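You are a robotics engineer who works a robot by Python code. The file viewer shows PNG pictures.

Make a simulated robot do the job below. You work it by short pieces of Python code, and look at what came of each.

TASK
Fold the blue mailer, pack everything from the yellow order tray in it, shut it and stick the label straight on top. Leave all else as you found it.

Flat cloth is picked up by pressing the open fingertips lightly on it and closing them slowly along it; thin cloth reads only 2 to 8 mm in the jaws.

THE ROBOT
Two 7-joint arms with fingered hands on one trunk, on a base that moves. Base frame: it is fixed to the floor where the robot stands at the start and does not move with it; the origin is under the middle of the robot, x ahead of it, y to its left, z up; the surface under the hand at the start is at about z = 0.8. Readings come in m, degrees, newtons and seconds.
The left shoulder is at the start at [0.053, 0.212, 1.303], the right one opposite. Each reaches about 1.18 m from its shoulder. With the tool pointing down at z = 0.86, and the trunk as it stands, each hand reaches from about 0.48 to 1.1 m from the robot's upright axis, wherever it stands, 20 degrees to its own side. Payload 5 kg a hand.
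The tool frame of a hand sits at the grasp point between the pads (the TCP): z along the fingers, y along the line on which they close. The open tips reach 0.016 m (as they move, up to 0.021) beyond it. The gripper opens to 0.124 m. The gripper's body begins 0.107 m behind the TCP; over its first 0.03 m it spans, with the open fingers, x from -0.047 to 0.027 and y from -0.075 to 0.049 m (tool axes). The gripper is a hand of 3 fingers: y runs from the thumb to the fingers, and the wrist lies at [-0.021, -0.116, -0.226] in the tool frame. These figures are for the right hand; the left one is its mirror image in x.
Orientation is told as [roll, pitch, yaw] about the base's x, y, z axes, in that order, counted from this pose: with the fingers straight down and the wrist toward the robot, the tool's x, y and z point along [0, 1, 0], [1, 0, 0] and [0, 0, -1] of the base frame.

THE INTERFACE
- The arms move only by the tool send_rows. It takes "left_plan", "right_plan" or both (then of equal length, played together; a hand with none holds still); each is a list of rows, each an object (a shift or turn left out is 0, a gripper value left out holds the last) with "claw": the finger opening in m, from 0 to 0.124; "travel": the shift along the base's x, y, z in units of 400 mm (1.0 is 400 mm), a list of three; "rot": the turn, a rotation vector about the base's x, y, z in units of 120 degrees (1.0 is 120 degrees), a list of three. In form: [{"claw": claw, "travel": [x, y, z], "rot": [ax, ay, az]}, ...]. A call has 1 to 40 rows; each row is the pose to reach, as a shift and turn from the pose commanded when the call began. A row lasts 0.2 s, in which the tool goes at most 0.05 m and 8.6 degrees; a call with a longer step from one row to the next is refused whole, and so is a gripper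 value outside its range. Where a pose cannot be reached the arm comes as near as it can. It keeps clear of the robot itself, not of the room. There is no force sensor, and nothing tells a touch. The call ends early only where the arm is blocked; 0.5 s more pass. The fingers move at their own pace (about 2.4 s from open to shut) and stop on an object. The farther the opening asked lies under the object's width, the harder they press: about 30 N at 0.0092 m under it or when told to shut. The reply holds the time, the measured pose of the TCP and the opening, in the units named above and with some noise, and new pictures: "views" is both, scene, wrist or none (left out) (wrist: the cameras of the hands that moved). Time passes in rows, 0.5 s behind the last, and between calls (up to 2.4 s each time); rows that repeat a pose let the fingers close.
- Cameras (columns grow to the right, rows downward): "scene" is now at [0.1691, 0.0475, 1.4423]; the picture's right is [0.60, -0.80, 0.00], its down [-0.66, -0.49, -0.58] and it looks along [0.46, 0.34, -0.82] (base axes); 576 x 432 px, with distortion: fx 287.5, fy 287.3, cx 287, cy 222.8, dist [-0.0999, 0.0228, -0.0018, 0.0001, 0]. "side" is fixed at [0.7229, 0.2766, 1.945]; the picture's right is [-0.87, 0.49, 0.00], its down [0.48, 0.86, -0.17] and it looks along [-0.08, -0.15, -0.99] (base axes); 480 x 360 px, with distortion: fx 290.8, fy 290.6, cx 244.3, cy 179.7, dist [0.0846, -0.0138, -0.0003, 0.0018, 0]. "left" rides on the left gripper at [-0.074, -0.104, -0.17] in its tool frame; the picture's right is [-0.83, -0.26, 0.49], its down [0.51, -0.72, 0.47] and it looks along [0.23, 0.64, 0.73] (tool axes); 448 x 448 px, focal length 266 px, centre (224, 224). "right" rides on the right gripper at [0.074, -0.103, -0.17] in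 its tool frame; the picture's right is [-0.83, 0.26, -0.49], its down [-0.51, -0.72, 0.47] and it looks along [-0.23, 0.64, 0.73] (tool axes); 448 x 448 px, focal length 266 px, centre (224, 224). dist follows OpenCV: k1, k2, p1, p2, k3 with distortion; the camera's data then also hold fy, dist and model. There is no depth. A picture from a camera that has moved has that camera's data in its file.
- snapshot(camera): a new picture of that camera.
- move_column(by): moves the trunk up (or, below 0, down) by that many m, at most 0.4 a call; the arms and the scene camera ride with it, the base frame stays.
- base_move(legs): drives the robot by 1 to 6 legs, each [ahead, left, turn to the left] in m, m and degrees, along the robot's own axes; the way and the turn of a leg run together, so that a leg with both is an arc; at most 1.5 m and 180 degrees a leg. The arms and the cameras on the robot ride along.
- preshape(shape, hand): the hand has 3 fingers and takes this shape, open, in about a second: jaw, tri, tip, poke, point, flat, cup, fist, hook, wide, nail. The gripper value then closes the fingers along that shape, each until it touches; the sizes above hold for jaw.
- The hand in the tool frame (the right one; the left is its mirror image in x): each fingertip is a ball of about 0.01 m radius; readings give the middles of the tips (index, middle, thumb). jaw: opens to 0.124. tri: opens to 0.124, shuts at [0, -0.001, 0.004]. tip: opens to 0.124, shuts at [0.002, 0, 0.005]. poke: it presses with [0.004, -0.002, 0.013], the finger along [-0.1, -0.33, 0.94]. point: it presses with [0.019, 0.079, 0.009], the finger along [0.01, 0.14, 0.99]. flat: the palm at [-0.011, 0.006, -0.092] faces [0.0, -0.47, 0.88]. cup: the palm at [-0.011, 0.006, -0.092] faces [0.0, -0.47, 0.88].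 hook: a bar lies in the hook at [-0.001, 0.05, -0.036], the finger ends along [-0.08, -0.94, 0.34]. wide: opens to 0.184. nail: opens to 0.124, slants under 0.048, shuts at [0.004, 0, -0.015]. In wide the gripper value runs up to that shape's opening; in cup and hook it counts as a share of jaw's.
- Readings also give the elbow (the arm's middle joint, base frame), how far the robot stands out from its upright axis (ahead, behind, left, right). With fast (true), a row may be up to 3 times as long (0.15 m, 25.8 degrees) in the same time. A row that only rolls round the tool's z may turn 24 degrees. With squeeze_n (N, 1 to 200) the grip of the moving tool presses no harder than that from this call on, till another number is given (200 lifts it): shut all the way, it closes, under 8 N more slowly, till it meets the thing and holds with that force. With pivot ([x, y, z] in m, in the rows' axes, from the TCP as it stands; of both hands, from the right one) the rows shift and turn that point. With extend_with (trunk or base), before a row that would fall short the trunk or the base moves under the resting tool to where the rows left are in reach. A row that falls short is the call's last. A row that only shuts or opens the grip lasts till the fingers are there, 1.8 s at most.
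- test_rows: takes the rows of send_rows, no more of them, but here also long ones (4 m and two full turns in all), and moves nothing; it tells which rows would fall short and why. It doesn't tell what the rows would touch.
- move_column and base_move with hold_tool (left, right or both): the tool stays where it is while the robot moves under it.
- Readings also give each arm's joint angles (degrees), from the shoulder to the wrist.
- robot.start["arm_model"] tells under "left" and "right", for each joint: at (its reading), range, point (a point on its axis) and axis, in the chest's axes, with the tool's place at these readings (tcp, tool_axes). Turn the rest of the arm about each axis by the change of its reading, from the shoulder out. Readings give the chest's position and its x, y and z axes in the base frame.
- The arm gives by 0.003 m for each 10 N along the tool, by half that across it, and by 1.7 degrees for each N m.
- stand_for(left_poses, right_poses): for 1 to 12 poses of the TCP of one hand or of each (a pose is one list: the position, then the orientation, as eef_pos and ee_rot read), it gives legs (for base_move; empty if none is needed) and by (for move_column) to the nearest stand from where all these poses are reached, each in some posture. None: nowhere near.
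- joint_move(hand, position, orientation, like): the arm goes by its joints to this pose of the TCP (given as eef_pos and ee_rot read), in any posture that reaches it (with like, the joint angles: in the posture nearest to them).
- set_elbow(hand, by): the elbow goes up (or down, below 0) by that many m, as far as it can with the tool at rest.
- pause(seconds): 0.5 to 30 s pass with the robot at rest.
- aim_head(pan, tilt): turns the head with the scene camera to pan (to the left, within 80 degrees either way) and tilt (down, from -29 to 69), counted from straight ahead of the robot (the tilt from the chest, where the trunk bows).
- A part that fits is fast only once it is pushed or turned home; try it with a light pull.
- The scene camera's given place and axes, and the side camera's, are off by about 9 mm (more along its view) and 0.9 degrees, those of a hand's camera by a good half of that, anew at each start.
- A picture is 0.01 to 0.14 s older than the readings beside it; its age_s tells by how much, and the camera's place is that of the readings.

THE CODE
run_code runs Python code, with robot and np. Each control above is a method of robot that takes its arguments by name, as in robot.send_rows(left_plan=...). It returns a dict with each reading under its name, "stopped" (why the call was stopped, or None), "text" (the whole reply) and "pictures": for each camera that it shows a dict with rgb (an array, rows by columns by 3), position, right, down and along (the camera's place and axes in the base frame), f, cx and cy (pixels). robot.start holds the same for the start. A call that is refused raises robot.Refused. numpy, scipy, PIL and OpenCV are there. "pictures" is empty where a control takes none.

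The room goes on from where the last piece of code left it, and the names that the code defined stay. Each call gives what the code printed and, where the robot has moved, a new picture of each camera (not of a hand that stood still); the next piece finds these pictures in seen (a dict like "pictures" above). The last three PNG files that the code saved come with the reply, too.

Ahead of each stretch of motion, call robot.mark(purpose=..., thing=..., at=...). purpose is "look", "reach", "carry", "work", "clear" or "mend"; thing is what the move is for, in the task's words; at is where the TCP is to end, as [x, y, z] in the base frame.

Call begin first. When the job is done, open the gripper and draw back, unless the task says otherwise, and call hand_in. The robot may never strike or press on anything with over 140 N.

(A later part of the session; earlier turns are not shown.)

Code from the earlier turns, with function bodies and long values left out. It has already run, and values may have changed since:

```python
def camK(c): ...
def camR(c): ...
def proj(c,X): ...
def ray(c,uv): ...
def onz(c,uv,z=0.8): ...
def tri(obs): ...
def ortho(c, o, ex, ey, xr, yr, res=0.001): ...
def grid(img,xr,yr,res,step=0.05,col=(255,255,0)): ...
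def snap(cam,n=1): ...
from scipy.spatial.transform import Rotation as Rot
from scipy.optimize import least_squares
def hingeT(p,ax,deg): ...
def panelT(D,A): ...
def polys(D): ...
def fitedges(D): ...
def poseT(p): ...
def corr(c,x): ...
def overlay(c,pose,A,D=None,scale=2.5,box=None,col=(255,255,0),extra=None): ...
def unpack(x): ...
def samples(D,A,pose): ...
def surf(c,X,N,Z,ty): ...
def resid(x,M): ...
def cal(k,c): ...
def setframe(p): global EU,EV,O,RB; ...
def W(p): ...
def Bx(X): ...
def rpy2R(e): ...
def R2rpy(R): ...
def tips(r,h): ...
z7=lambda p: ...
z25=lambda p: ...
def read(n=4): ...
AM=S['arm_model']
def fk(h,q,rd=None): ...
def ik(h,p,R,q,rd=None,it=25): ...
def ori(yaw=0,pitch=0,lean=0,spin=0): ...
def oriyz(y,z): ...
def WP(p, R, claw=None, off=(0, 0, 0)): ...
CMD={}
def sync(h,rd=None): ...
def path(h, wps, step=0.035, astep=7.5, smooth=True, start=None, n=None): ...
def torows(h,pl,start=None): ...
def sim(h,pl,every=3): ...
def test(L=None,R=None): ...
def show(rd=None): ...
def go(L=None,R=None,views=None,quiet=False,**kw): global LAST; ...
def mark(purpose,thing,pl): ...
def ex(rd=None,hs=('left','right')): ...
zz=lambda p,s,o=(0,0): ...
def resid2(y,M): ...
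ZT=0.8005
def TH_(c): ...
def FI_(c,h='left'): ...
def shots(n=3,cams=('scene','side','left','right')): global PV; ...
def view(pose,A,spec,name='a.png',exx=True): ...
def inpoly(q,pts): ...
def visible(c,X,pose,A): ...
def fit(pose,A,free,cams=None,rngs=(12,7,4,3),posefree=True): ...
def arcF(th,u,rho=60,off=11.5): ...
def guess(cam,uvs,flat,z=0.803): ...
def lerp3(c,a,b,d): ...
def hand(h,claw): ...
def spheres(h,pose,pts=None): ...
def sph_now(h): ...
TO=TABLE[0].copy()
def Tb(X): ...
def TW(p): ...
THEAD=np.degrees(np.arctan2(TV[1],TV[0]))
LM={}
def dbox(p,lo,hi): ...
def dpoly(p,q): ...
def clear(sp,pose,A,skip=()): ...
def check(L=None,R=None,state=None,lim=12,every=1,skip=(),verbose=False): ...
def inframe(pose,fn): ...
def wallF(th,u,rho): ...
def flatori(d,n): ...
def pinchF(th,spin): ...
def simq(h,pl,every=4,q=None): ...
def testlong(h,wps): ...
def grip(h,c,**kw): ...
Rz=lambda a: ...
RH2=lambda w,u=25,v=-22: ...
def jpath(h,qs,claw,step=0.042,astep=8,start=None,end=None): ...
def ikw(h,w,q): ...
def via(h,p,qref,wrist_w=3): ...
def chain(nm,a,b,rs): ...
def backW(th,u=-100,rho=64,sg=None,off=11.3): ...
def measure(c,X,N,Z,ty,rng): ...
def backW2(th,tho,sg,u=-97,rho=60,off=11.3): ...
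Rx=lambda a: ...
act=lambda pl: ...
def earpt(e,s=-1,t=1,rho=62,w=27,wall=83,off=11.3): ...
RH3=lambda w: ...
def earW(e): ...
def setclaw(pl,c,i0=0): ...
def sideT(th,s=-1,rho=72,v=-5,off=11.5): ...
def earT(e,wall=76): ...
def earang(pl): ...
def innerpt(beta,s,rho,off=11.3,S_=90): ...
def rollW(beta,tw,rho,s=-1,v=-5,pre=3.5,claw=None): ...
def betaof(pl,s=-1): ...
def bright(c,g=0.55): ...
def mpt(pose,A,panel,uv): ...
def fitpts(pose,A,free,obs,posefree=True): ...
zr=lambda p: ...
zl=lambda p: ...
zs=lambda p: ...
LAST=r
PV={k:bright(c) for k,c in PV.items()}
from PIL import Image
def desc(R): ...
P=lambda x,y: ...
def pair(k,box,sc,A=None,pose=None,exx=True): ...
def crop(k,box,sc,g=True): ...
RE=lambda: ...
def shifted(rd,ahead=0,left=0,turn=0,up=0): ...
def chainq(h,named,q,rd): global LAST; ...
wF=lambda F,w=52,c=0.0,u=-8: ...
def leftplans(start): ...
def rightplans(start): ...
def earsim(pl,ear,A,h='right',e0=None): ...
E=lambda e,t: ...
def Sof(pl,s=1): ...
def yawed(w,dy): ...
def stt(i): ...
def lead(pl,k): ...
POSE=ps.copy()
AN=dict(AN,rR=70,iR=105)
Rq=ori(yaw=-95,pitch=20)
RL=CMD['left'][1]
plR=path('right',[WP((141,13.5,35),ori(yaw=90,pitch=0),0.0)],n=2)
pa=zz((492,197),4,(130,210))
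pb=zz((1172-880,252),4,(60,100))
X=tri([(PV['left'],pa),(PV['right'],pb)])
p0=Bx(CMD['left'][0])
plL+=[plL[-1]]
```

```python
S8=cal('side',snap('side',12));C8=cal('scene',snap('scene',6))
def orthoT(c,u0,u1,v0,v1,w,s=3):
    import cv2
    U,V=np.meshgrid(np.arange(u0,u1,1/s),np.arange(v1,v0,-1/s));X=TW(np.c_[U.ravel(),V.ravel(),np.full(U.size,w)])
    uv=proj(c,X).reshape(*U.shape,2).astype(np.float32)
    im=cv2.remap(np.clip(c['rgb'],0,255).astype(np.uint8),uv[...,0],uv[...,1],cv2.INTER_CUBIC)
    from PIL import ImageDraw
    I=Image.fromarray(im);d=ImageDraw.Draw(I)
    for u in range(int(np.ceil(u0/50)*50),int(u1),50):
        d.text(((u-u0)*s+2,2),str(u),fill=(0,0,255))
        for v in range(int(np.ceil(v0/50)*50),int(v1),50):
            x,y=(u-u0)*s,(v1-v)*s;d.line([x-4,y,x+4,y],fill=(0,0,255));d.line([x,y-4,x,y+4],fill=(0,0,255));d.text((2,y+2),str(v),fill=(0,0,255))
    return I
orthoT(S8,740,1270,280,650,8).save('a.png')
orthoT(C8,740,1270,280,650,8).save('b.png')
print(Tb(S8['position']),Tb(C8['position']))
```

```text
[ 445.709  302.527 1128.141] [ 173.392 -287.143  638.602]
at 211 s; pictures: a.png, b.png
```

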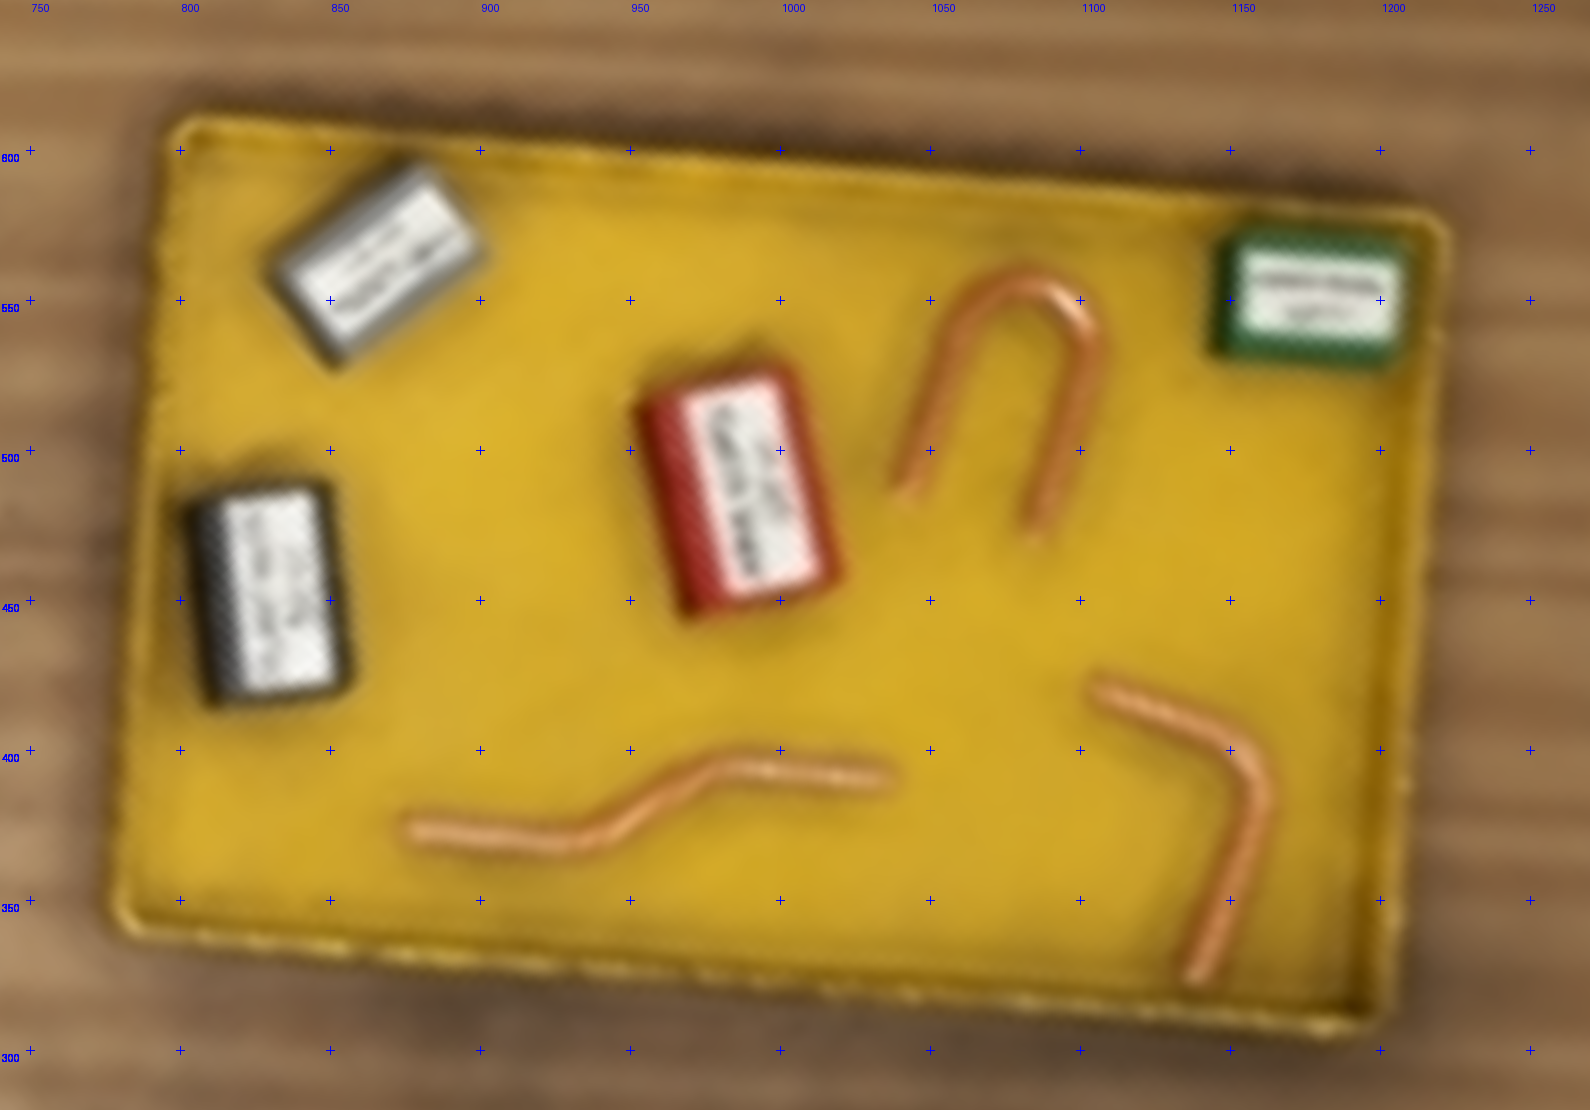

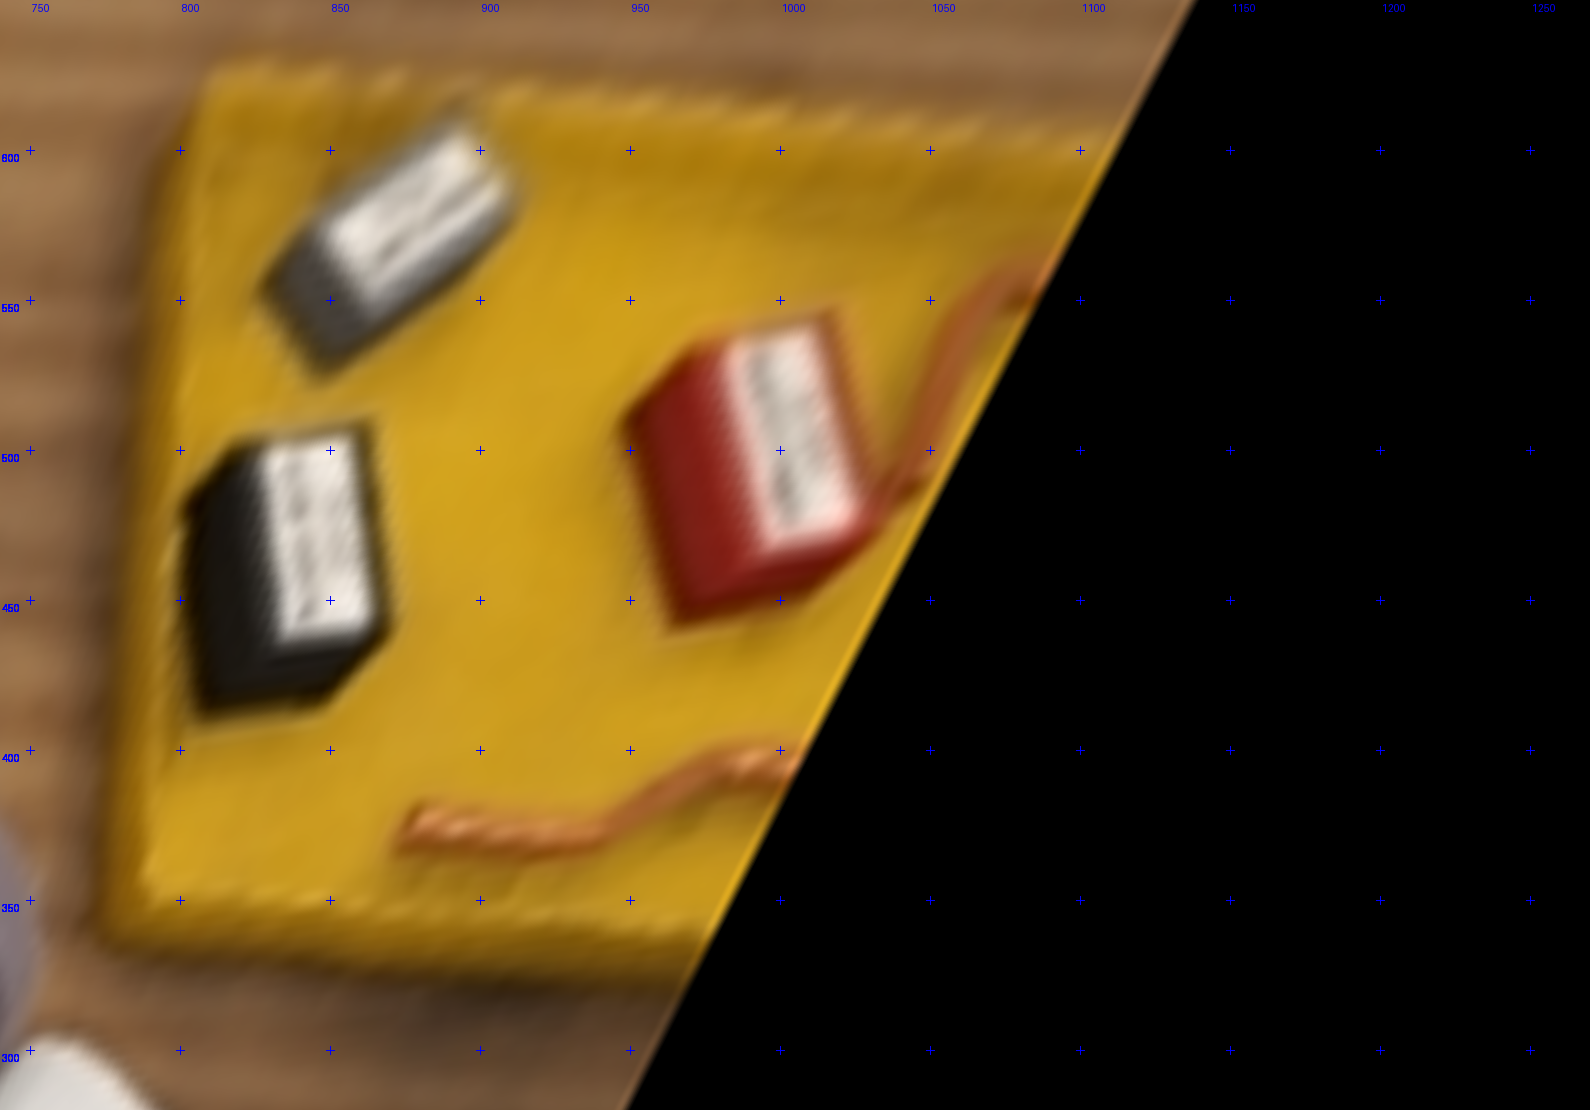

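```python
PT0=np.r_[TO[:2],0.802,THEAD]   # work frame = table frame
def standrd(u,v,hd,rd=None):
    rd=rd or LAST;x,y,h0=rd['robot x, y, heading'];d=TW((u,v,0))[:2]-[x,y];t=np.radians(h0)
    return shifted(rd,d@[np.cos(t),np.sin(t)],d@[-np.sin(t),np.cos(t)],THEAD+hd-h0)
def swivels(h,w,rd,seeds):
    out=[]
    for q0 in seeds:
        q,e,pts=ik(h,w[0],w[1],q0,rd=rd,it=60)
        if e<0.001:
            rg=np.array(AM[h]['range']);m=min((q-rg[:,0]).min(),(rg[:,1]-q).min())
            c=clear(spheres(h,w,pts),None,None)
            out.append((min(c['card'][0],c['wall'][0]),m,q,Tb(pts[3]),c['card'][1]))
    return out
seeds=[[a,b,c,70,d,-50,e] for a,b,c,d,e in((50,20,-20,20,0),(70,45,-60,50,0),(95,55,-90,80,0),(115,45,-120,100,0),(125,25,-140,120,0))]
G={'black':(826,450,7),'grey':(862,560,35),'red':(979,485,14),'green':(1169,547,-4),'S':(956,382,28),'L':(1143,405,-22),'L2':(1158,372,70),'U':(1082,557,-17),'U2':(1098,520,73),'green2':(1169,547,86)}
print(Tb(np.r_[LAST['robot x, y, heading'][:2],0]))
for st in((560,-350,-10),(650,-330,-10),(720,-300,0)):
    rd=standrd(*st);print('stand',st)
    for k,(u,v,yw) in G.items():
        w=inframe(PT0,lambda:WP((u,v,20),ori(yaw=yw),0.05))
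        o=swivels('right',w,rd,seeds)
        print(' ',k,[(int(a),int(m),int(el[2])) for a,m,q,el,n in o], max(o,key=lambda z:min(z[0],z[1]*4))[2].round().astype(int) if o else None)
```

```text
[ 201.497 -472.701 -800.5  ]
stand (560, -350, -10)
  black [(-77, 38, 126), (-61, 55, 242), (-37, 55, 364), (10, 25, 476), (35, 8, 540)] [ 120   26 -139   85   51  -23   78]
  grey [(-34, 36, 242), (-33, 44, 296), (0, 46, 351), (30, 45, 395), (46, 33, 424)] [ 103   23 -114   48  127  -32  -38]
  red [(-66, 46, 184), (-69, 60, 279), (-34, 58, 374), (9, 29, 457), (36, 9, 512)] [ 116   33 -138   69  112  -14    3]
  green [(-46, 30, 289), (-25, 30, 325), (-13, 30, 365), (1, 30, 397), (12, 24, 417)] [ 102   30 -122   32  129  -29  -16]
  S [(-65, 45, 162), (-47, 57, 284), (-36, 57, 382), (-14, 29, 467), (7, 9, 529)] [ 119   43 -138   86  108  -12   -8]
  L [(-70, 44, 152), (-42, 58, 284), (-30, 57, 394), (-6, 20, 488), (10, 2, 538)] [ 122   44 -145   79   58  -24   80]
  L2 [(-53, 25, 283), (-34, 33, 323), (-20, 38, 359), (-10, 30, 390), (-3, 20, 410)] [  98   44 -106   41  143  -68 -100]
  U [(-55, 40, 230), (-35, 46, 296), (-6, 46, 375), (29, 23, 448), (54, 0, 489)] [ 106   30 -124   49   86  -28   41]
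  U2 [] None
  green2 [] None
stand (650, -330, -10)
  black [(-68, 32, 106), (-76, 50, 222), (-42, 54, 351), (19, 27, 470), (45, 10, 543)] [ 119   21 -137   90   45  -30   89]
  grey [(-24, 33, 209), (-28, 43, 277), (9, 46, 353), (50, 39, 415), (69, 25, 454)] [ 107   20 -122   59  120  -25  -21]
  red [(-55, 43, 153), (-75, 58, 261), (-32, 56, 373), (24, 24, 478), (59, 0, 553)] [ 110   36 -123   79   71  -24   37]
  green [(-56, 44, 217), (-39, 52, 292), (-9, 52, 375), (24, 27, 447), (50, 5, 493)] [ 106   36 -119   55   93  -25   20]
  S [(-74, 42, 134), (-59, 49, 266), (-45, 49, 378), (-9, 25, 480), (14, 8, 541)] [ 121   39 -139   95   63  -13   42]
  L [(-72, 39, 119), (-50, 51, 266), (-36, 54, 386), (-7, 22, 488), (12, 5, 543)] [ 122   43 -142   89   46  -34   94]
  L2 [(-8, 29, 237), (19, 41, 306), (32, 47, 361), (40, 34, 406), (44, 25, 434)] [ 101   49 -109   63  139  -56  -89]
  U [(-42, 37, 183), (-45, 52, 271), (-1, 56, 374), (47, 20, 475), (74, 0, 524)] [ 110   30 -127   63   68  -32   65]
  U2 [] None
  green2 [] None
stand (720, -300, 0)
  black [(-51, 34, 82), (-52, 43, 217), (-20, 43, 351), (39, 27, 470), (64, 10, 543)] [ 120   30 -136  101   37  -40  100]
  grey [(-36, 42, 164), (-42, 56, 263), (35, 56, 367), (72, 28, 462), (72, 6, 534)] [ 108   34 -119   76   86  -24   13]
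  red [(-53, 42, 124), (-57, 50, 267), (-15, 50, 382), (37, 25, 480), (64, 10, 531)] [ 120   43 -137   93   46  -24   73]
  green [(-41, 47, 164), (0, 62, 291), (33, 56, 395), (66, 21, 486), (84, 1, 537)] [ 112   51 -126   76   64  -26   54]
  S [(-64, 36, 121), (-73, 36, 285), (-39, 36, 390), (-5, 26, 474), (12, 12, 519)] [ 119   52 -134  107   40  -24   62]
  L [(-66, 34, 97), (-38, 40, 298), (-20, 40, 406), (1, 21, 489), (17, 4, 539)] [ 125   57 -143  104   36  -44  103]
  L2 [(41, 36, 230), (63, 53, 336), (72, 46, 396), (78, 35, 441), (81, 27, 469)] [ 107   65 -117   83  136  -44  -81]
  U [(-31, 40, 134), (-42, 50, 262), (17, 56, 383), (68, 20, 490), (74, 2, 546)] [ 112   44 -126   81   51  -40   83]
  U2 [(-16, 32, 245), (22, 43, 305), (47, 48, 357), (68, 34, 398), (82, 24, 425)] [ 100   45 -107   56  139  -55  -85]
  green2 [(15, 16, 342), (25, 16, 353), (36, 16, 364), (46, 16, 374), (52, 16, 381)] [  96   31 -104   18  144  -81 -110]
at 211 s; pictures: none, as the robot has not moved
```

```python
GL={'black':(826,450,7),'black2':(826,450,-83),'grey':(862,560,-55),'grey2':(862,560,35),'red':(979,485,14),'red2':(979,485,-76),'green':(1169,547,-4),'green2':(1169,547,-94),'S':(956,382,28),'Se':(990,395,-5),'Sr':(956,382,-152),'L':(1143,405,-22),'L2':(1158,372,-110),'U':(1082,557,-17),'U2':(1098,520,-107)}
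seeds=[[a,b,c,70,d,-50,e] for a,b,c,d,e in((50,30,-40,20,30),(70,45,-65,30,40),(90,50,-90,40,60),(110,45,-120,50,70))]
for st in((650,-330,-40),(780,-320,-45),(700,-310,-25)):
    rd=standrd(*st);print('stand',st)
    for k,(u,v,yw) in GL.items():
        w=inframe(PT0,lambda:WP((u,v,20),ori(yaw=yw),0.05))
        o=swivels('left',w,rd,seeds)
        print(' ',k,[(int(a),int(m),int(el[2])) for a,m,q,el,n in o], *([max(o,key=lambda z:min(z[0],z[1]*3))[i].round().astype(int) for i in(2,3)] if o else []))
```

```text
stand (650, -330, -40)
  black [(53, 19, 141), (77, 25, 268), (92, 33, 370), (99, 30, 463)] [ 84  57 -86 104  33 -82 104] [396 292 371]
  black2 [(171, 51, 284), (171, 51, 362), (171, 49, 426), (171, 19, 494)] [ 72  64 -69  93  87 -41 -23] [327 263 362]
  grey [(82, 59, 249), (82, 63, 332), (82, 53, 407), (82, 20, 490)] [ 58  48 -37  81  56 -55   1] [405 239 250]
  grey2 [(75, 13, 162), (76, 15, 250), (76, 23, 350), (76, 34, 444)] [ 104   42 -112   77   56  -80  122] [537 323 444]
  red [(32, 18, 151), (54, 21, 239), (82, 28, 342), (108, 34, 443)] [ 105   35 -112   82   51  -76  115] [593 318 443]
  red2 [(125, 57, 242), (146, 66, 319), (162, 52, 397), (166, 26, 471)] [ 94  48 -95  78  87 -34  -7] [479 314 397]
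  green [(-52, 27, 269), (-2, 33, 305), (50, 35, 354), (84, 34, 404)] [ 101   12 -110   40   61  -57   83] [771 245 404]
  green2 []
  S [(-22, 2, 108), (1, 3, 201), (27, 11, 317), (39, 23, 432)] [ 103   35 -110   94   54  -91  135] [592 317 432]
  Se [(-6, 21, 128), (12, 25, 231), (39, 32, 342), (50, 32, 449)] [ 106   38 -114   96   43  -72  111] [568 322 450]
  Sr [(128, 26, 274), (142, 35, 325), (149, 41, 371), (149, 34, 414)] [ 91  41 -88  68 119 -73 -94] [538 309 372]
  L [(0, 35, 170), (18, 38, 247), (44, 46, 342), (63, 34, 438)] [ 105   24 -113   77   48  -59   93] [681 295 439]
  L2 [(47, 44, 257), (80, 48, 307), (109, 49, 359), (118, 44, 399)] [  99   26 -102   60  119  -42  -52] [665 293 399]
  U [(42, 40, 218), (72, 48, 280), (72, 52, 357), (72, 34, 433)] [ 79  26 -60  61  27 -66  58] [631 259 281]
  U2 [(42, 30, 312), (66, 30, 333), (70, 30, 355), (70, 30, 373)] [ 91  22 -79  32 113 -60 -71] [688 273 356]
stand (780, -320, -45)
  black [(50, 27, 218), (79, 28, 382), (88, 28, 432), (95, 25, 476)] [ 79  78 -89 116  31 -73 107] [422 275 433]
  black2 [(171, 43, 419), (171, 43, 450), (171, 43, 467), (171, 10, 494)] [ 90  85 -99 101 108 -28 -39] [384 254 468]
  grey [(82, 53, 336), (82, 53, 407), (82, 50, 448), (82, 12, 501)] [ 38  70 -30  91  69 -43   2] [415 241 336]
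  grey2 [(76, 12, 160), (76, 20, 299), (76, 28, 392), (76, 30, 467)] [ 82  65 -83  93  42 -87 117] [518 311 392]
  red [(41, 16, 145), (67, 22, 274), (96, 30, 375), (118, 30, 464)] [ 107   57 -116  100   45  -76  120] [602 342 464]
  red2 [(129, 51, 295), (149, 51, 374), (164, 48, 433), (166, 13, 508)] [ 70  68 -68  92  82 -38 -12] [481 291 374]
  green [(-38, 33, 186), (12, 37, 267), (84, 44, 359), (84, 33, 447)] [ 89  40 -86  74  38 -70  87] [726 322 360]
  green2 [(18, 52, 274), (60, 53, 321), (67, 53, 366), (67, 41, 402)] [ 89  42 -83  56 109 -47 -50] [710 326 367]
  S [(-14, 0, 103), (9, 5, 242), (38, 14, 356), (39, 24, 451)] [ 104   56 -115  112   48  -91  140] [606 341 452]
  Se [(-3, 22, 148), (22, 28, 286), (47, 30, 380), (50, 28, 465)] [ 107   59 -119  113   35  -72  114] [578 338 465]
  Sr [(135, 31, 300), (149, 39, 357), (149, 43, 405), (149, 34, 453)] [ 89  63 -90  86 120 -69 -96] [545 322 405]
  L [(19, 30, 148), (39, 36, 256), (66, 44, 361), (74, 30, 460)] [ 107   46 -116   99   40  -61  100] [694 345 460]
  L2 [(56, 52, 252), (96, 59, 325), (135, 53, 394), (150, 34, 449)] [ 93  50 -94  84 106 -41 -44] [650 335 394]
  U [(43, 40, 191), (72, 47, 288), (72, 55, 379), (72, 30, 463)] [ 69  49 -57  84  31 -67  64] [616 295 289]
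  U2 [(57, 47, 275), (70, 56, 328), (70, 48, 375), (70, 36, 413)] [ 78  48 -65  64 103 -59 -61] [644 315 328]
stand (700, -310, -25)
  black [(41, 21, 123), (64, 25, 231), (81, 32, 343), (95, 31, 451)] [ 106   41 -115  102   40  -73  112] [429 294 452]
  black2 [(171, 54, 245), (171, 54, 326), (171, 48, 406), (171, 26, 477)] [ 77  50 -72  90  85 -47 -27] [336 230 326]
  grey [(82, 56, 228), (82, 64, 306), (82, 52, 391), (82, 23, 481)] [ 65  35 -44  77  54 -58  -5] [430 210 229]
  grey2 [(63, 15, 160), (76, 16, 235), (76, 23, 333), (76, 34, 432)] [ 103   28 -111   75   54  -80  119] [538 302 432]
  red [(20, 20, 147), (41, 21, 224), (68, 28, 326), (96, 35, 430)] [ 104   22 -111   80   49  -76  112] [590 298 430]
  red2 [(110, 50, 229), (130, 55, 301), (149, 51, 383), (163, 30, 456)] [ 95  34 -96  75  88 -36 -12] [484 291 384]
  green [(-44, 14, 278), (-11, 19, 308), (34, 21, 350), (77, 20, 392)] [  99   -3 -109   36   59  -57   79] [778 223 393]
  green2 []
  S [(-33, 4, 103), (-8, 3, 184), (12, 10, 297), (39, 23, 417)] [ 102   22 -109   92   51  -92  132] [584 297 417]
  Se [(-18, 22, 118), (0, 25, 209), (25, 32, 322), (50, 34, 436)] [ 104   25 -113   95   42  -72  108] [559 302 437]
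  Sr [(114, 24, 270), (130, 32, 318), (141, 39, 365), (149, 36, 405)] [ 93  26 -91  65 117 -76 -96] [547 287 365]
  L [(-13, 25, 165), (7, 33, 235), (32, 36, 329), (55, 34, 425)] [ 103   11 -111   75   47  -59   89] [676 278 426]
  L2 [(28, 31, 256), (59, 34, 303), (93, 35, 353), (107, 34, 391)] [  98   12 -102   57  119  -45  -55] [669 273 391]
  U [(21, 28, 219), (58, 35, 274), (72, 38, 347), (72, 35, 421)] [ 92  15 -88  58  41 -58  66] [638 269 348]
  U2 [(29, 21, 331), (45, 21, 344), (59, 21, 357), (69, 21, 368)] [ 95   5 -92  23 124 -61 -77] [721 247 369]
at 211 s; pictures: none, as the robot has not moved
```

```python
I=orthoT(S8,-400,2100,-1500,500,-800,0.45);I.save('a.png')
for p in((375,105),(345,0),(225,62),(330,10)):
    print(p,Tb(onz(S8,[(p[0]/2,p[1]/2)],0.0)).round(),Tb(onz(S8,[(p[0]/2,p[1]/2)],0.8)).round())
print('feet',Tb(onz(S8,[(328,166),(355,182)],0.02)).round())
for st in((780,-350,-45),(760,-350,-40)):
    rd=standrd(*st);print('stand',st)
    for k,(u,v,yw) in {'b1':(270,290,0),'b2':(420,290,0),'b3':(345,290,-90),'b4':(345,290,-152),'b5':(345,290,30),'mid':(624,260,-10),'green':(1169,547,-4),'green2':(1169,547,-94),'S':(956,382,28),'Sr':(956,382,-152)}.items():
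        w=inframe(PT0,lambda:WP((u,v,30),ori(yaw=yw),0.05))
        o=swivels('left',w,rd,seeds+[[20,80,-30,100,40,-50,40],[0,100,0,100,60,-50,0]])
        print(' ',k,[(int(a),int(m),int(el[2])) for a,m,q,el,n in o], *([max(o,key=lambda z:min(z[0],z[1]*3))[i].round().astype(int) for i in(2,3)] if o else []))
```

```text
(375, 105) [[1552. -415. -800.]] [[1093. -117.   -0.]]
(345, 0) [[1897. -656. -800.]] [[1295. -258.   -0.]]
(225, 62) [[2065. -199. -800.]] [[1393.    9.   -0.]]
(330, 10) [[1913. -592. -800.]] [[1304. -221.   -0.]]
feet [[ 279. -370. -780.]
 [  80. -391. -781.]]
stand (780, -350, -45)
  b1 [(342, 0, 462), (342, 20, 650), (342, 15, 614), (342, 11, 572), (342, 19, 651), (342, 14, 602)] [  72  126 -120  110  -38  -14  152] [232 -25 651]
  b2 [(231, 0, 462), (231, 19, 674), (231, 19, 620), (231, 14, 523), (231, 19, 681), (231, 19, 626)] [  48  119 -100  124  -19  -32  145] [290  79 674]
  b3 [(333, 33, 654), (333, 32, 650), (333, 20, 494), (333, 16, 436), (333, 33, 649), (333, 15, 551)] [ 37 113 -96  92  19  49  29] [313 127 649]
  b4 [(241, 5, 630), (241, 16, 593), (241, 24, 541), (241, 21, 434), (241, 25, 634), (241, 17, 588)] [-27 121 -54  88  15  62 -15] [494 265 634]
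  b5 [(271, 6, 421), (271, 14, 686), (271, 21, 634), (271, 12, 512), (271, 8, 692), (271, 21, 658)] [  72  123 -113  122   14  -42  129] [237   4 635]
  mid [(45, 7, 399), (45, 7, 613), (45, 7, 567), (45, 7, 492), (45, 7, 633), (45, 7, 603)] [ 106  115 -130  137   12  -53   91] [228  31 492]
  green [(-16, 35, 202), (10, 39, 278), (79, 46, 366), (84, 33, 450), (-19, 35, 216), (84, 0, 500)] [ 106   37 -114   69   54  -59   94] [763 305 450]
  green2 [(14, 45, 289), (48, 45, 328), (67, 45, 366), (67, 40, 396), (6, 46, 281)] [ 90  39 -80  48 111 -51 -55] [732 293 366]
  S [(-25, 1, 113), (-2, 6, 253), (31, 15, 365), (37, 25, 460), (-14, 2, 172), (37, 7, 535)] [ 106   57 -115  109   49  -89  136] [601 311 460]
  Sr [(123, 28, 302), (138, 36, 357), (149, 42, 404), (149, 33, 451), (114, 24, 277), (149, 4, 515)] [ 89  61 -88  81 121 -72 -99] [554 294 404]
stand (760, -350, -40)
  b1 [(342, 0, 464), (342, 25, 650), (342, 21, 610), (342, 16, 547), (342, 26, 654), (342, 21, 602)] [  63  121 -109  112  -28  -17  144] [205 -14 654]
  b2 [(231, 6, 428), (231, 18, 656), (231, 18, 601), (231, 18, 502), (231, 18, 668), (231, 18, 625)] [ 45 115 -89 126  -9 -34 133] [244  65 656]
  b3 [(333, 10, 570), (333, 14, 556), (333, 27, 508), (333, 22, 427), (333, 33, 658), (333, 11, 567)] [ 13 114 -72  95  26  47  26] [307 144 659]
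  b4 [(241, 13, 616), (241, 23, 573), (241, 28, 532), (241, 18, 442), (241, 17, 633), (241, 22, 575)] [  84  105 -104   90  126  -78 -143] [218  69 533]
  b5 [(271, 13, 385), (271, 19, 668), (271, 19, 611), (271, 19, 496), (271, 17, 681), (271, 19, 648)] [ 52 115 -94 124  13 -45 138] [230  46 649]
  mid [(45, 7, 386), (45, 7, 562), (45, 7, 529), (45, 7, 483), (45, 7, 590), (45, 7, 566)] [ 108  104 -130  137   13  -57   94] [213  63 484]
  green [(-30, 37, 216), (2, 40, 280), (71, 47, 359), (84, 34, 438), (-25, 38, 227)] [ 104   28 -112   61   56  -58   90] [764 284 438]
  green2 [(19, 35, 306), (47, 35, 333), (67, 35, 360), (67, 35, 383), (12, 35, 300)] [ 91  28 -79  37 110 -54 -59] [753 269 361]
  S [(-29, 2, 107), (-9, 5, 226), (25, 14, 345), (37, 25, 452), (-17, 2, 153), (37, 4, 528)] [ 105   48 -113  104   50  -89  135] [596 303 452]
  Sr [(116, 25, 286), (132, 33, 341), (145, 40, 390), (149, 34, 437), (107, 21, 264), (149, 0, 498)] [ 90  52 -88  76 120 -74 -98] [552 287 390]
at 211 s; pictures: a.png
```

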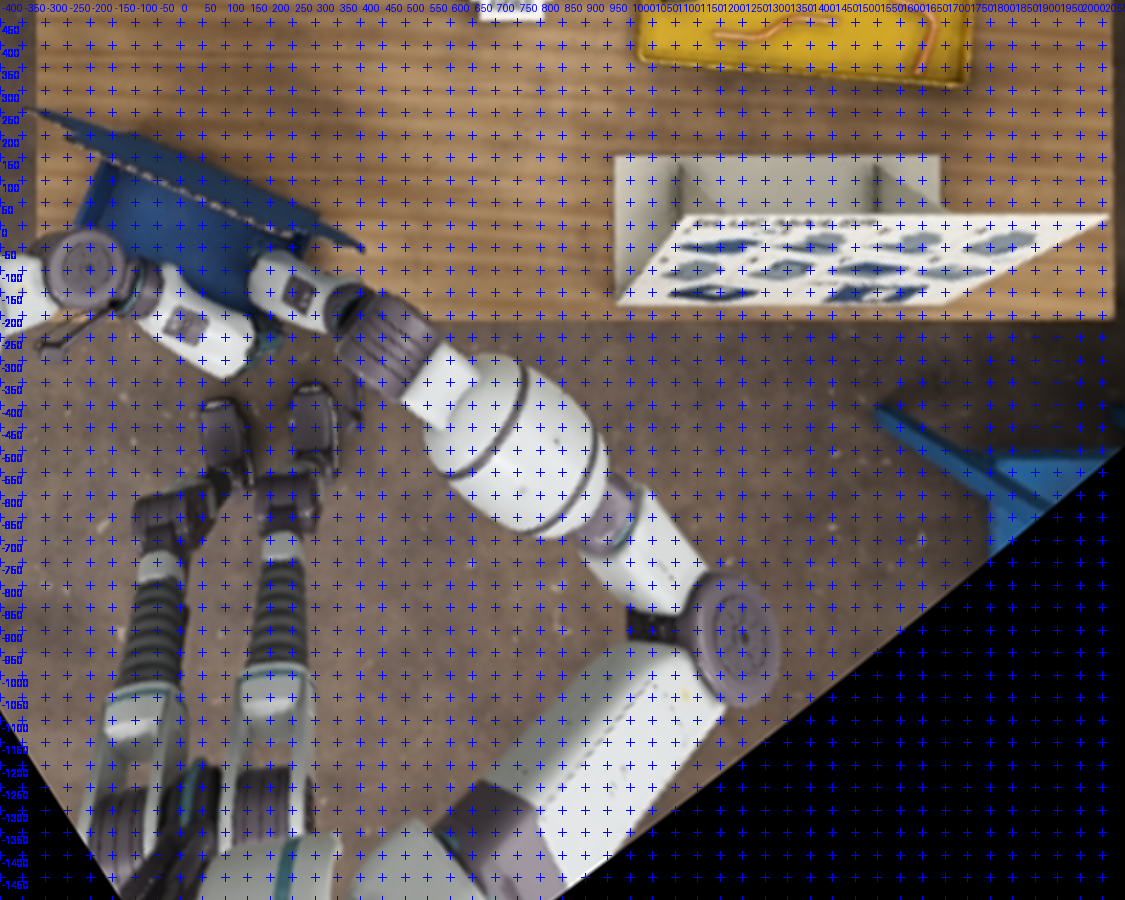

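```python
def ik3(h,w,q3,rd,q0):
    rg=np.array(AM[h]['range'])
    def res(q):
        P_,R_,_,_=fk(h,q,rd);return np.r_[(P_-w[0])*1000,300*Rot.from_matrix(w[1]@R_.T).as_rotvec(),(q[2]-q3)*0.05]
    o=least_squares(res,np.clip(q0,rg[:,0]+1,rg[:,1]-1),bounds=(rg[:,0],rg[:,1]),max_nfev=40)
    return o.x,np.linalg.norm(o.fun[:6])/1000,fk(h,o.x,rd)[2]
TS={'black':(826,450,7,20),'grey':(862,560,-55,20),'red':(979,485,14,20),'green':(1169,547,-4,20),'green2':(1169,547,-94,20),'S':(956,382,28,20),'L':(1143,405,-22,20),'U':(1082,557,-17,20),'b1':(285,300,0,30),'b2':(435,300,0,30),'mid':(620,340,-25,150)}
rg=np.array(AM['left']['range'])
for st in((780,-350,-45),(800,-400,-35),(820,-400,-25),(780,-380,-25),(850,-400,-15),(850,-430,-30),(900,-400,-10)):
    rd=standrd(*st);s=''
    for k,(u,v,yw,w_) in TS.items():
        w=inframe(PT0,lambda:WP((u,v,w_),ori(yaw=yw),0.05))
        q,e,pts=ik3('left',w,-112,rd,[95,60,-110,90,45,-60,100])
        c=clear(spheres('left',w,pts),None,None)
        s+=' %s:%s'%(k,'X' if e>0.001 else '%d/%d/q2=%d,q4=%d'%(c['card'][0],min((q-rg[:,0]).min(),(rg[:,1]-q).min()),q[1],q[3]))
    print(st,s)
```

```text
(780, -350, -45)  black:84/32/q2=76,q4=111 grey:195/35/q2=74,q4=85 red:106/35/q2=56,q4=95 green:131/35/q2=37,q4=68 green2:123/22/q2=37,q4=46 S:39/25/q2=56,q4=108 L:70/35/q2=46,q4=95 U:146/35/q2=49,q4=78 b1:366/21/q2=125,q4=110 b2:218/19/q2=121,q4=124 mid:106/11/q2=122,q4=132
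(800, -400, -35)  black:63/35/q2=63,q4=100 grey:162/35/q2=58,q4=70 red:75/35/q2=44,q4=83 green:87/35/q2=21,q4=50 green2:X S:25/30/q2=45,q4=98 L:45/35/q2=35,q4=83 U:109/35/q2=34,q4=62 b1:366/31/q2=115,q4=103 b2:218/26/q2=111,q4=117 mid:106/21/q2=104,q4=122
(820, -400, -25)  black:55/35/q2=52,q4=96 grey:147/35/q2=45,q4=63 red:62/35/q2=32,q4=78 green:67/31/q2=8,q4=40 green2:X S:16/31/q2=35,q4=93 L:35/35/q2=23,q4=78 U:93/35/q2=22,q4=55 b1:366/35/q2=107,q4=101 b2:218/29/q2=100,q4=114 mid:106/25/q2=90,q4=118
(780, -380, -25)  black:66/35/q2=48,q4=97 grey:164/35/q2=43,q4=66 red:70/35/q2=28,q4=77 green:67/26/q2=3,q4=36 green2:X S:22/29/q2=30,q4=92 L:39/35/q2=19,q4=76 U:99/35/q2=18,q4=54 b1:366/35/q2=108,q4=107 b2:218/25/q2=99,q4=118 mid:106/21/q2=88,q4=122
(850, -400, -15)  black:44/35/q2=41,q4=91 grey:127/35/q2=32,q4=54 red:47/35/q2=22,q4=73 green:42/18/q2=-4,q4=28 green2:X S:5/33/q2=25,q4=89 L:22/35/q2=14,q4=74 U:74/33/q2=10,q4=47 b1:366/35/q2=95,q4=96 b2:218/34/q2=89,q4=109 mid:106/30/q2=78,q4=113
(850, -430, -30)  black:46/35/q2=60,q4=95 grey:132/35/q2=51,q4=60 red:56/35/q2=41,q4=79 green:67/35/q2=18,q4=44 green2:X S:11/33/q2=44,q4=95 L:31/35/q2=33,q4=81 U:88/35/q2=30,q4=56 b1:366/35/q2=110,q4=94 b2:218/34/q2=106,q4=109 mid:106/28/q2=98,q4=115
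(900, -400, -10)  black:33/35/q2=40,q4=89 grey:110/35/q2=28,q4=50 red:39/35/q2=20,q4=73 green:43/18/q2=-4,q4=33 green2:X S:0/35/q2=25,q4=90 L:17/35/q2=13,q4=76 U:68/31/q2=8,q4=48 b1:366/34/q2=89,q4=89 b2:218/35/q2=85,q4=104 mid:106/34/q2=75,q4=109
at 211 s; pictures: none, as the robot has not moved
```

```python
import linecache
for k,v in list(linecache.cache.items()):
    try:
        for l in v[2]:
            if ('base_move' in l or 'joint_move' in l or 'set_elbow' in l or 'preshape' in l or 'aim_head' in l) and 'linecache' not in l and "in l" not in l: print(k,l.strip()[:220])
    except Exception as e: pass
print({k:Tb(v).round().tolist() for k,v in LM.items()})
```

```text
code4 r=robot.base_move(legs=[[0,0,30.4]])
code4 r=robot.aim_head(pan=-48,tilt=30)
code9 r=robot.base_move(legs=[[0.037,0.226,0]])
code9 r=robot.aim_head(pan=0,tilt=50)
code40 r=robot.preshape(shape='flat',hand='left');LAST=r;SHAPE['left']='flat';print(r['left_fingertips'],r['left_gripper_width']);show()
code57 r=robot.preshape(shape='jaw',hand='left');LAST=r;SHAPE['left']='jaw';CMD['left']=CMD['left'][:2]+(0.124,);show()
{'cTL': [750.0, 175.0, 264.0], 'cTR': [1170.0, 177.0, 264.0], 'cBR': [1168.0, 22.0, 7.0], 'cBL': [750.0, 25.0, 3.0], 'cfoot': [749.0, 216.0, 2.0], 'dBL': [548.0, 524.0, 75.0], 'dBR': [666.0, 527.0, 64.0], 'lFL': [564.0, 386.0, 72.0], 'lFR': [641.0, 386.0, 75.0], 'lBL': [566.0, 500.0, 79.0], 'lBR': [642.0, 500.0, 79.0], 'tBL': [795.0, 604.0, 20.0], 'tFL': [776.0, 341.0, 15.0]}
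at 211 s; pictures: none, as the robot has not moved
```

```python
POSE[:2]=W((6,0,0))[:2];POSE[3]=-1.7;setframe(POSE)
AB={'F':86,'B':85,'lid':1,'eFL':90,'eBL':90,'eFR':90,'eBR':90,'SL':90,'SR':90,'rL':90,'iL':90,'rR':90,'iR':90}
ST1=(785,-355,-44);rd1=standrd(*ST1)
def torobot(w,rdA,rdB):
    # pose w as seen from stand A, expressed for stand B
    CA=np.array(rdA['chest axes']).T;CB=np.array(rdB['chest axes']).T;M=CB@CA.T
    return (np.array(rdB['chest position'])+M@(w[0]-np.array(rdA['chest position'])),M@w[1],w[2])
wT1=inframe(PT0,lambda:WP((610,325,180),ori(yaw=-30),0.09))
wT0=torobot(wT1,rd1,LAST);print(Tb(wT0[0]))
plL=path('left',[WP(Bx(CMD['left'][0])+(-3,-3,30),CMD['left'][1],0.0)+(0.02,),WP((40,-85,150),ori(yaw=-70,pitch=16),0.0),WP((-170,-230,175),ori(yaw=-15,pitch=6),0.03),wT0],step=0.046,astep=8.3)
PN=np.r_[TW((360,300,0))[:2],0.802,THEAD]
pR=Bx(CMD['right'][0])+(0,0,1.5);RRb=RB.T@CMD['right'][1]
wl=[inframe(POSE+(PN-POSE)*f,lambda:(W(pR),RB@RRb,0.0)) for f in np.linspace(0,1,6)[1:]]
plR=[CMD['right']]*5+path('right',wl,step=0.02)
print(len(plL),len(plR));test(L=plL,R=plR)
check(L=plL,R=plR,state=lambda i:(POSE+(PN-POSE)*np.clip((i-4)/(len(plR)-5),0,1),AB),lim=5,skip=('thtip','ixtip','mdtip','thip','thprox','thmcp','dip'),verbose=4)
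```

```text
[-447.257 -204.188  180.044]
22 20
every row is in reach
left fingertips at the last pose, as now bent (base frame): [[-0.07, 0.917, 0.976], [-0.089, 0.93, 0.976], [-0.085, 0.914, 0.979]]
right fingertips at the last pose, as now bent (base frame): [[0.739, 0.249, 0.831], [0.762, 0.258, 0.833], [0.756, 0.228, 0.834]]
0  l q[ 122   13 -133  102    2   36   64] el[-173   -6  568] r q[ 29  56 -25 123  65 -61 -19] el[ 772 -258  227] HANDS mdpip-palm 18
1  HANDS mdpip-palm 21
2  HANDS mddip-palm 24
4  l q[ 131   28 -137  119    8   14   70] el[-281  -73  626] r q[ 29  56 -25 123  65 -61 -19] el[ 772 -258  227]
8  l q[ 141   46 -147  134   26   -9   64] el[-392 -194  650] r q[ 35  56 -26 112  77 -64 -35] el[ 768 -228  238]
12  l q[ 145   78 -147  143   47  -34   42] el[-493 -410  545] r q[ 43  54 -26  99  85 -70 -51] el[ 750 -191  239]
16  l q[ 149  113 -138  143   58  -56   23] el[-445 -635  381] r q[ 52  50 -28  84  89 -78 -65] el[ 721 -143  242]
20  l q[ 144  129 -122  135   60  -65   20] el[-366 -737  333] r q[ 60  46 -30  71  89 -85 -77] el[692 -99 252]
21  l q[ 143  132 -119  133   60  -66   20] el[-353 -750  329] r q[ 60  46 -30  71  89 -85 -77] el[692 -99 252]
at 211 s; pictures: scene, side
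```

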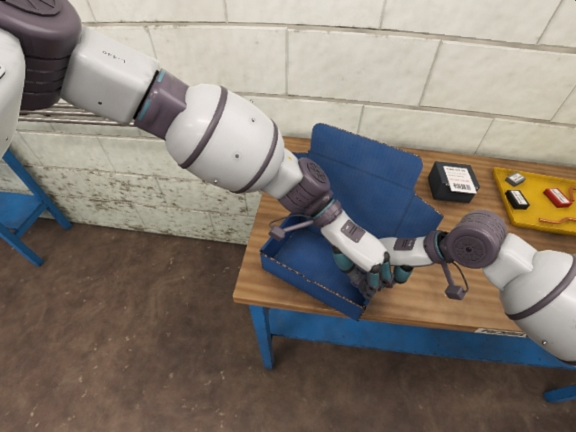

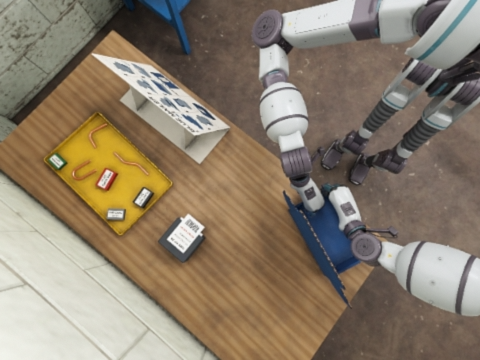

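```python
q0=np.array(LAST['left_joint angles'])
w1=WP(Bx(CMD['left'][0])+(-10,-4,38),CMD['left'][1],0.0)
p1=path('left',[w1+(0.02,)])
q1=ikw('left',w1,q0)
qT,e,pts=ik3('left',wT0,-112,LAST,[105,115,-112,128,15,-55,95]);print(qT.round(),e,Tb(pts[3]).round())
p2=jpath('left',[q1,qT],0.0,step=0.046,astep=8.3,start=p1[-1],end=wT0)
plL=p1+p2
print(len(plL),np.array([Tb(p[0]) for p in plL[::3]]).round())
test(L=plL,R=plR)
check(L=plL,R=plR,state=lambda i:(POSE+(PN-POSE)*np.clip((i-4)/(len(plR)-5),0,1),AB),lim=5,skip=('thtip','ixtip','mdtip','thip','thprox','thmcp','dip'),verbose=4)
```

```text
[ 126.  127. -112.  133.   61.  -55.   27.] 1.7465000603586606e-06 [-378. -760.  421.]
26 [[ 288.   16.  106.]
 [ 243.   75.  153.]
 [ 147.  152.  193.]
 [  25.  194.  221.]
 [-107.  195.  236.]
 [-233.  154.  237.]
 [-339.   75.  227.]
 [-413.  -34.  209.]
 [-446. -160.  187.]]
every row is in reach
left fingertips at the last pose, as now bent (base frame): [[-0.07, 0.917, 0.976], [-0.089, 0.93, 0.976], [-0.085, 0.914, 0.979]]
right fingertips at the last pose, as now bent (base frame): [[0.739, 0.249, 0.831], [0.762, 0.258, 0.833], [0.756, 0.228, 0.834]]
0  l q[ 122   14 -133  102    2   36   64] el[-176   -6  567] r q[ 29  56 -25 123  65 -61 -19] el[ 772 -258  227] HANDS mdpip-palm 18
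1  HANDS mddip-palm 22
2  HANDS mddip-palm 6
3  HANDS mddip-palm 29
4  l q[ 123   30 -129  107    7   25   62] el[-295  -69  571] r q[ 29  56 -25 123  65 -61 -19] el[ 772 -258  227]
8  l q[ 123   50 -124  112   12    8   61] el[-409 -182  552] r q[ 35  56 -26 112  77 -64 -35] el[ 768 -228  238]
12  l q[ 128   66 -127  117   15   -6   63] el[-472 -307  547] r q[ 43  54 -26  99  85 -70 -51] el[ 750 -191  239]
16  l q[ 150   82 -147  122   32  -19   50] el[-496 -446  530] r q[ 52  50 -28  84  89 -78 -65] el[ 721 -143  242]
20  l q[ 154  109 -138  126   52  -44   25] el[-459 -605  391] r q[ 60  46 -30  71  89 -85 -77] el[692 -99 252]
24  l q[ 145  127 -122  131   58  -62   21] el[-378 -724  338] r q[ 60  46 -30  71  89 -85 -77] el[692 -99 252]
25  l q[ 142  131 -118  133   60  -66   20] el[-355 -751  335] r q[ 60  46 -30  71  89 -85 -77] el[692 -99 252]
at 211 s; pictures: scene, side
```

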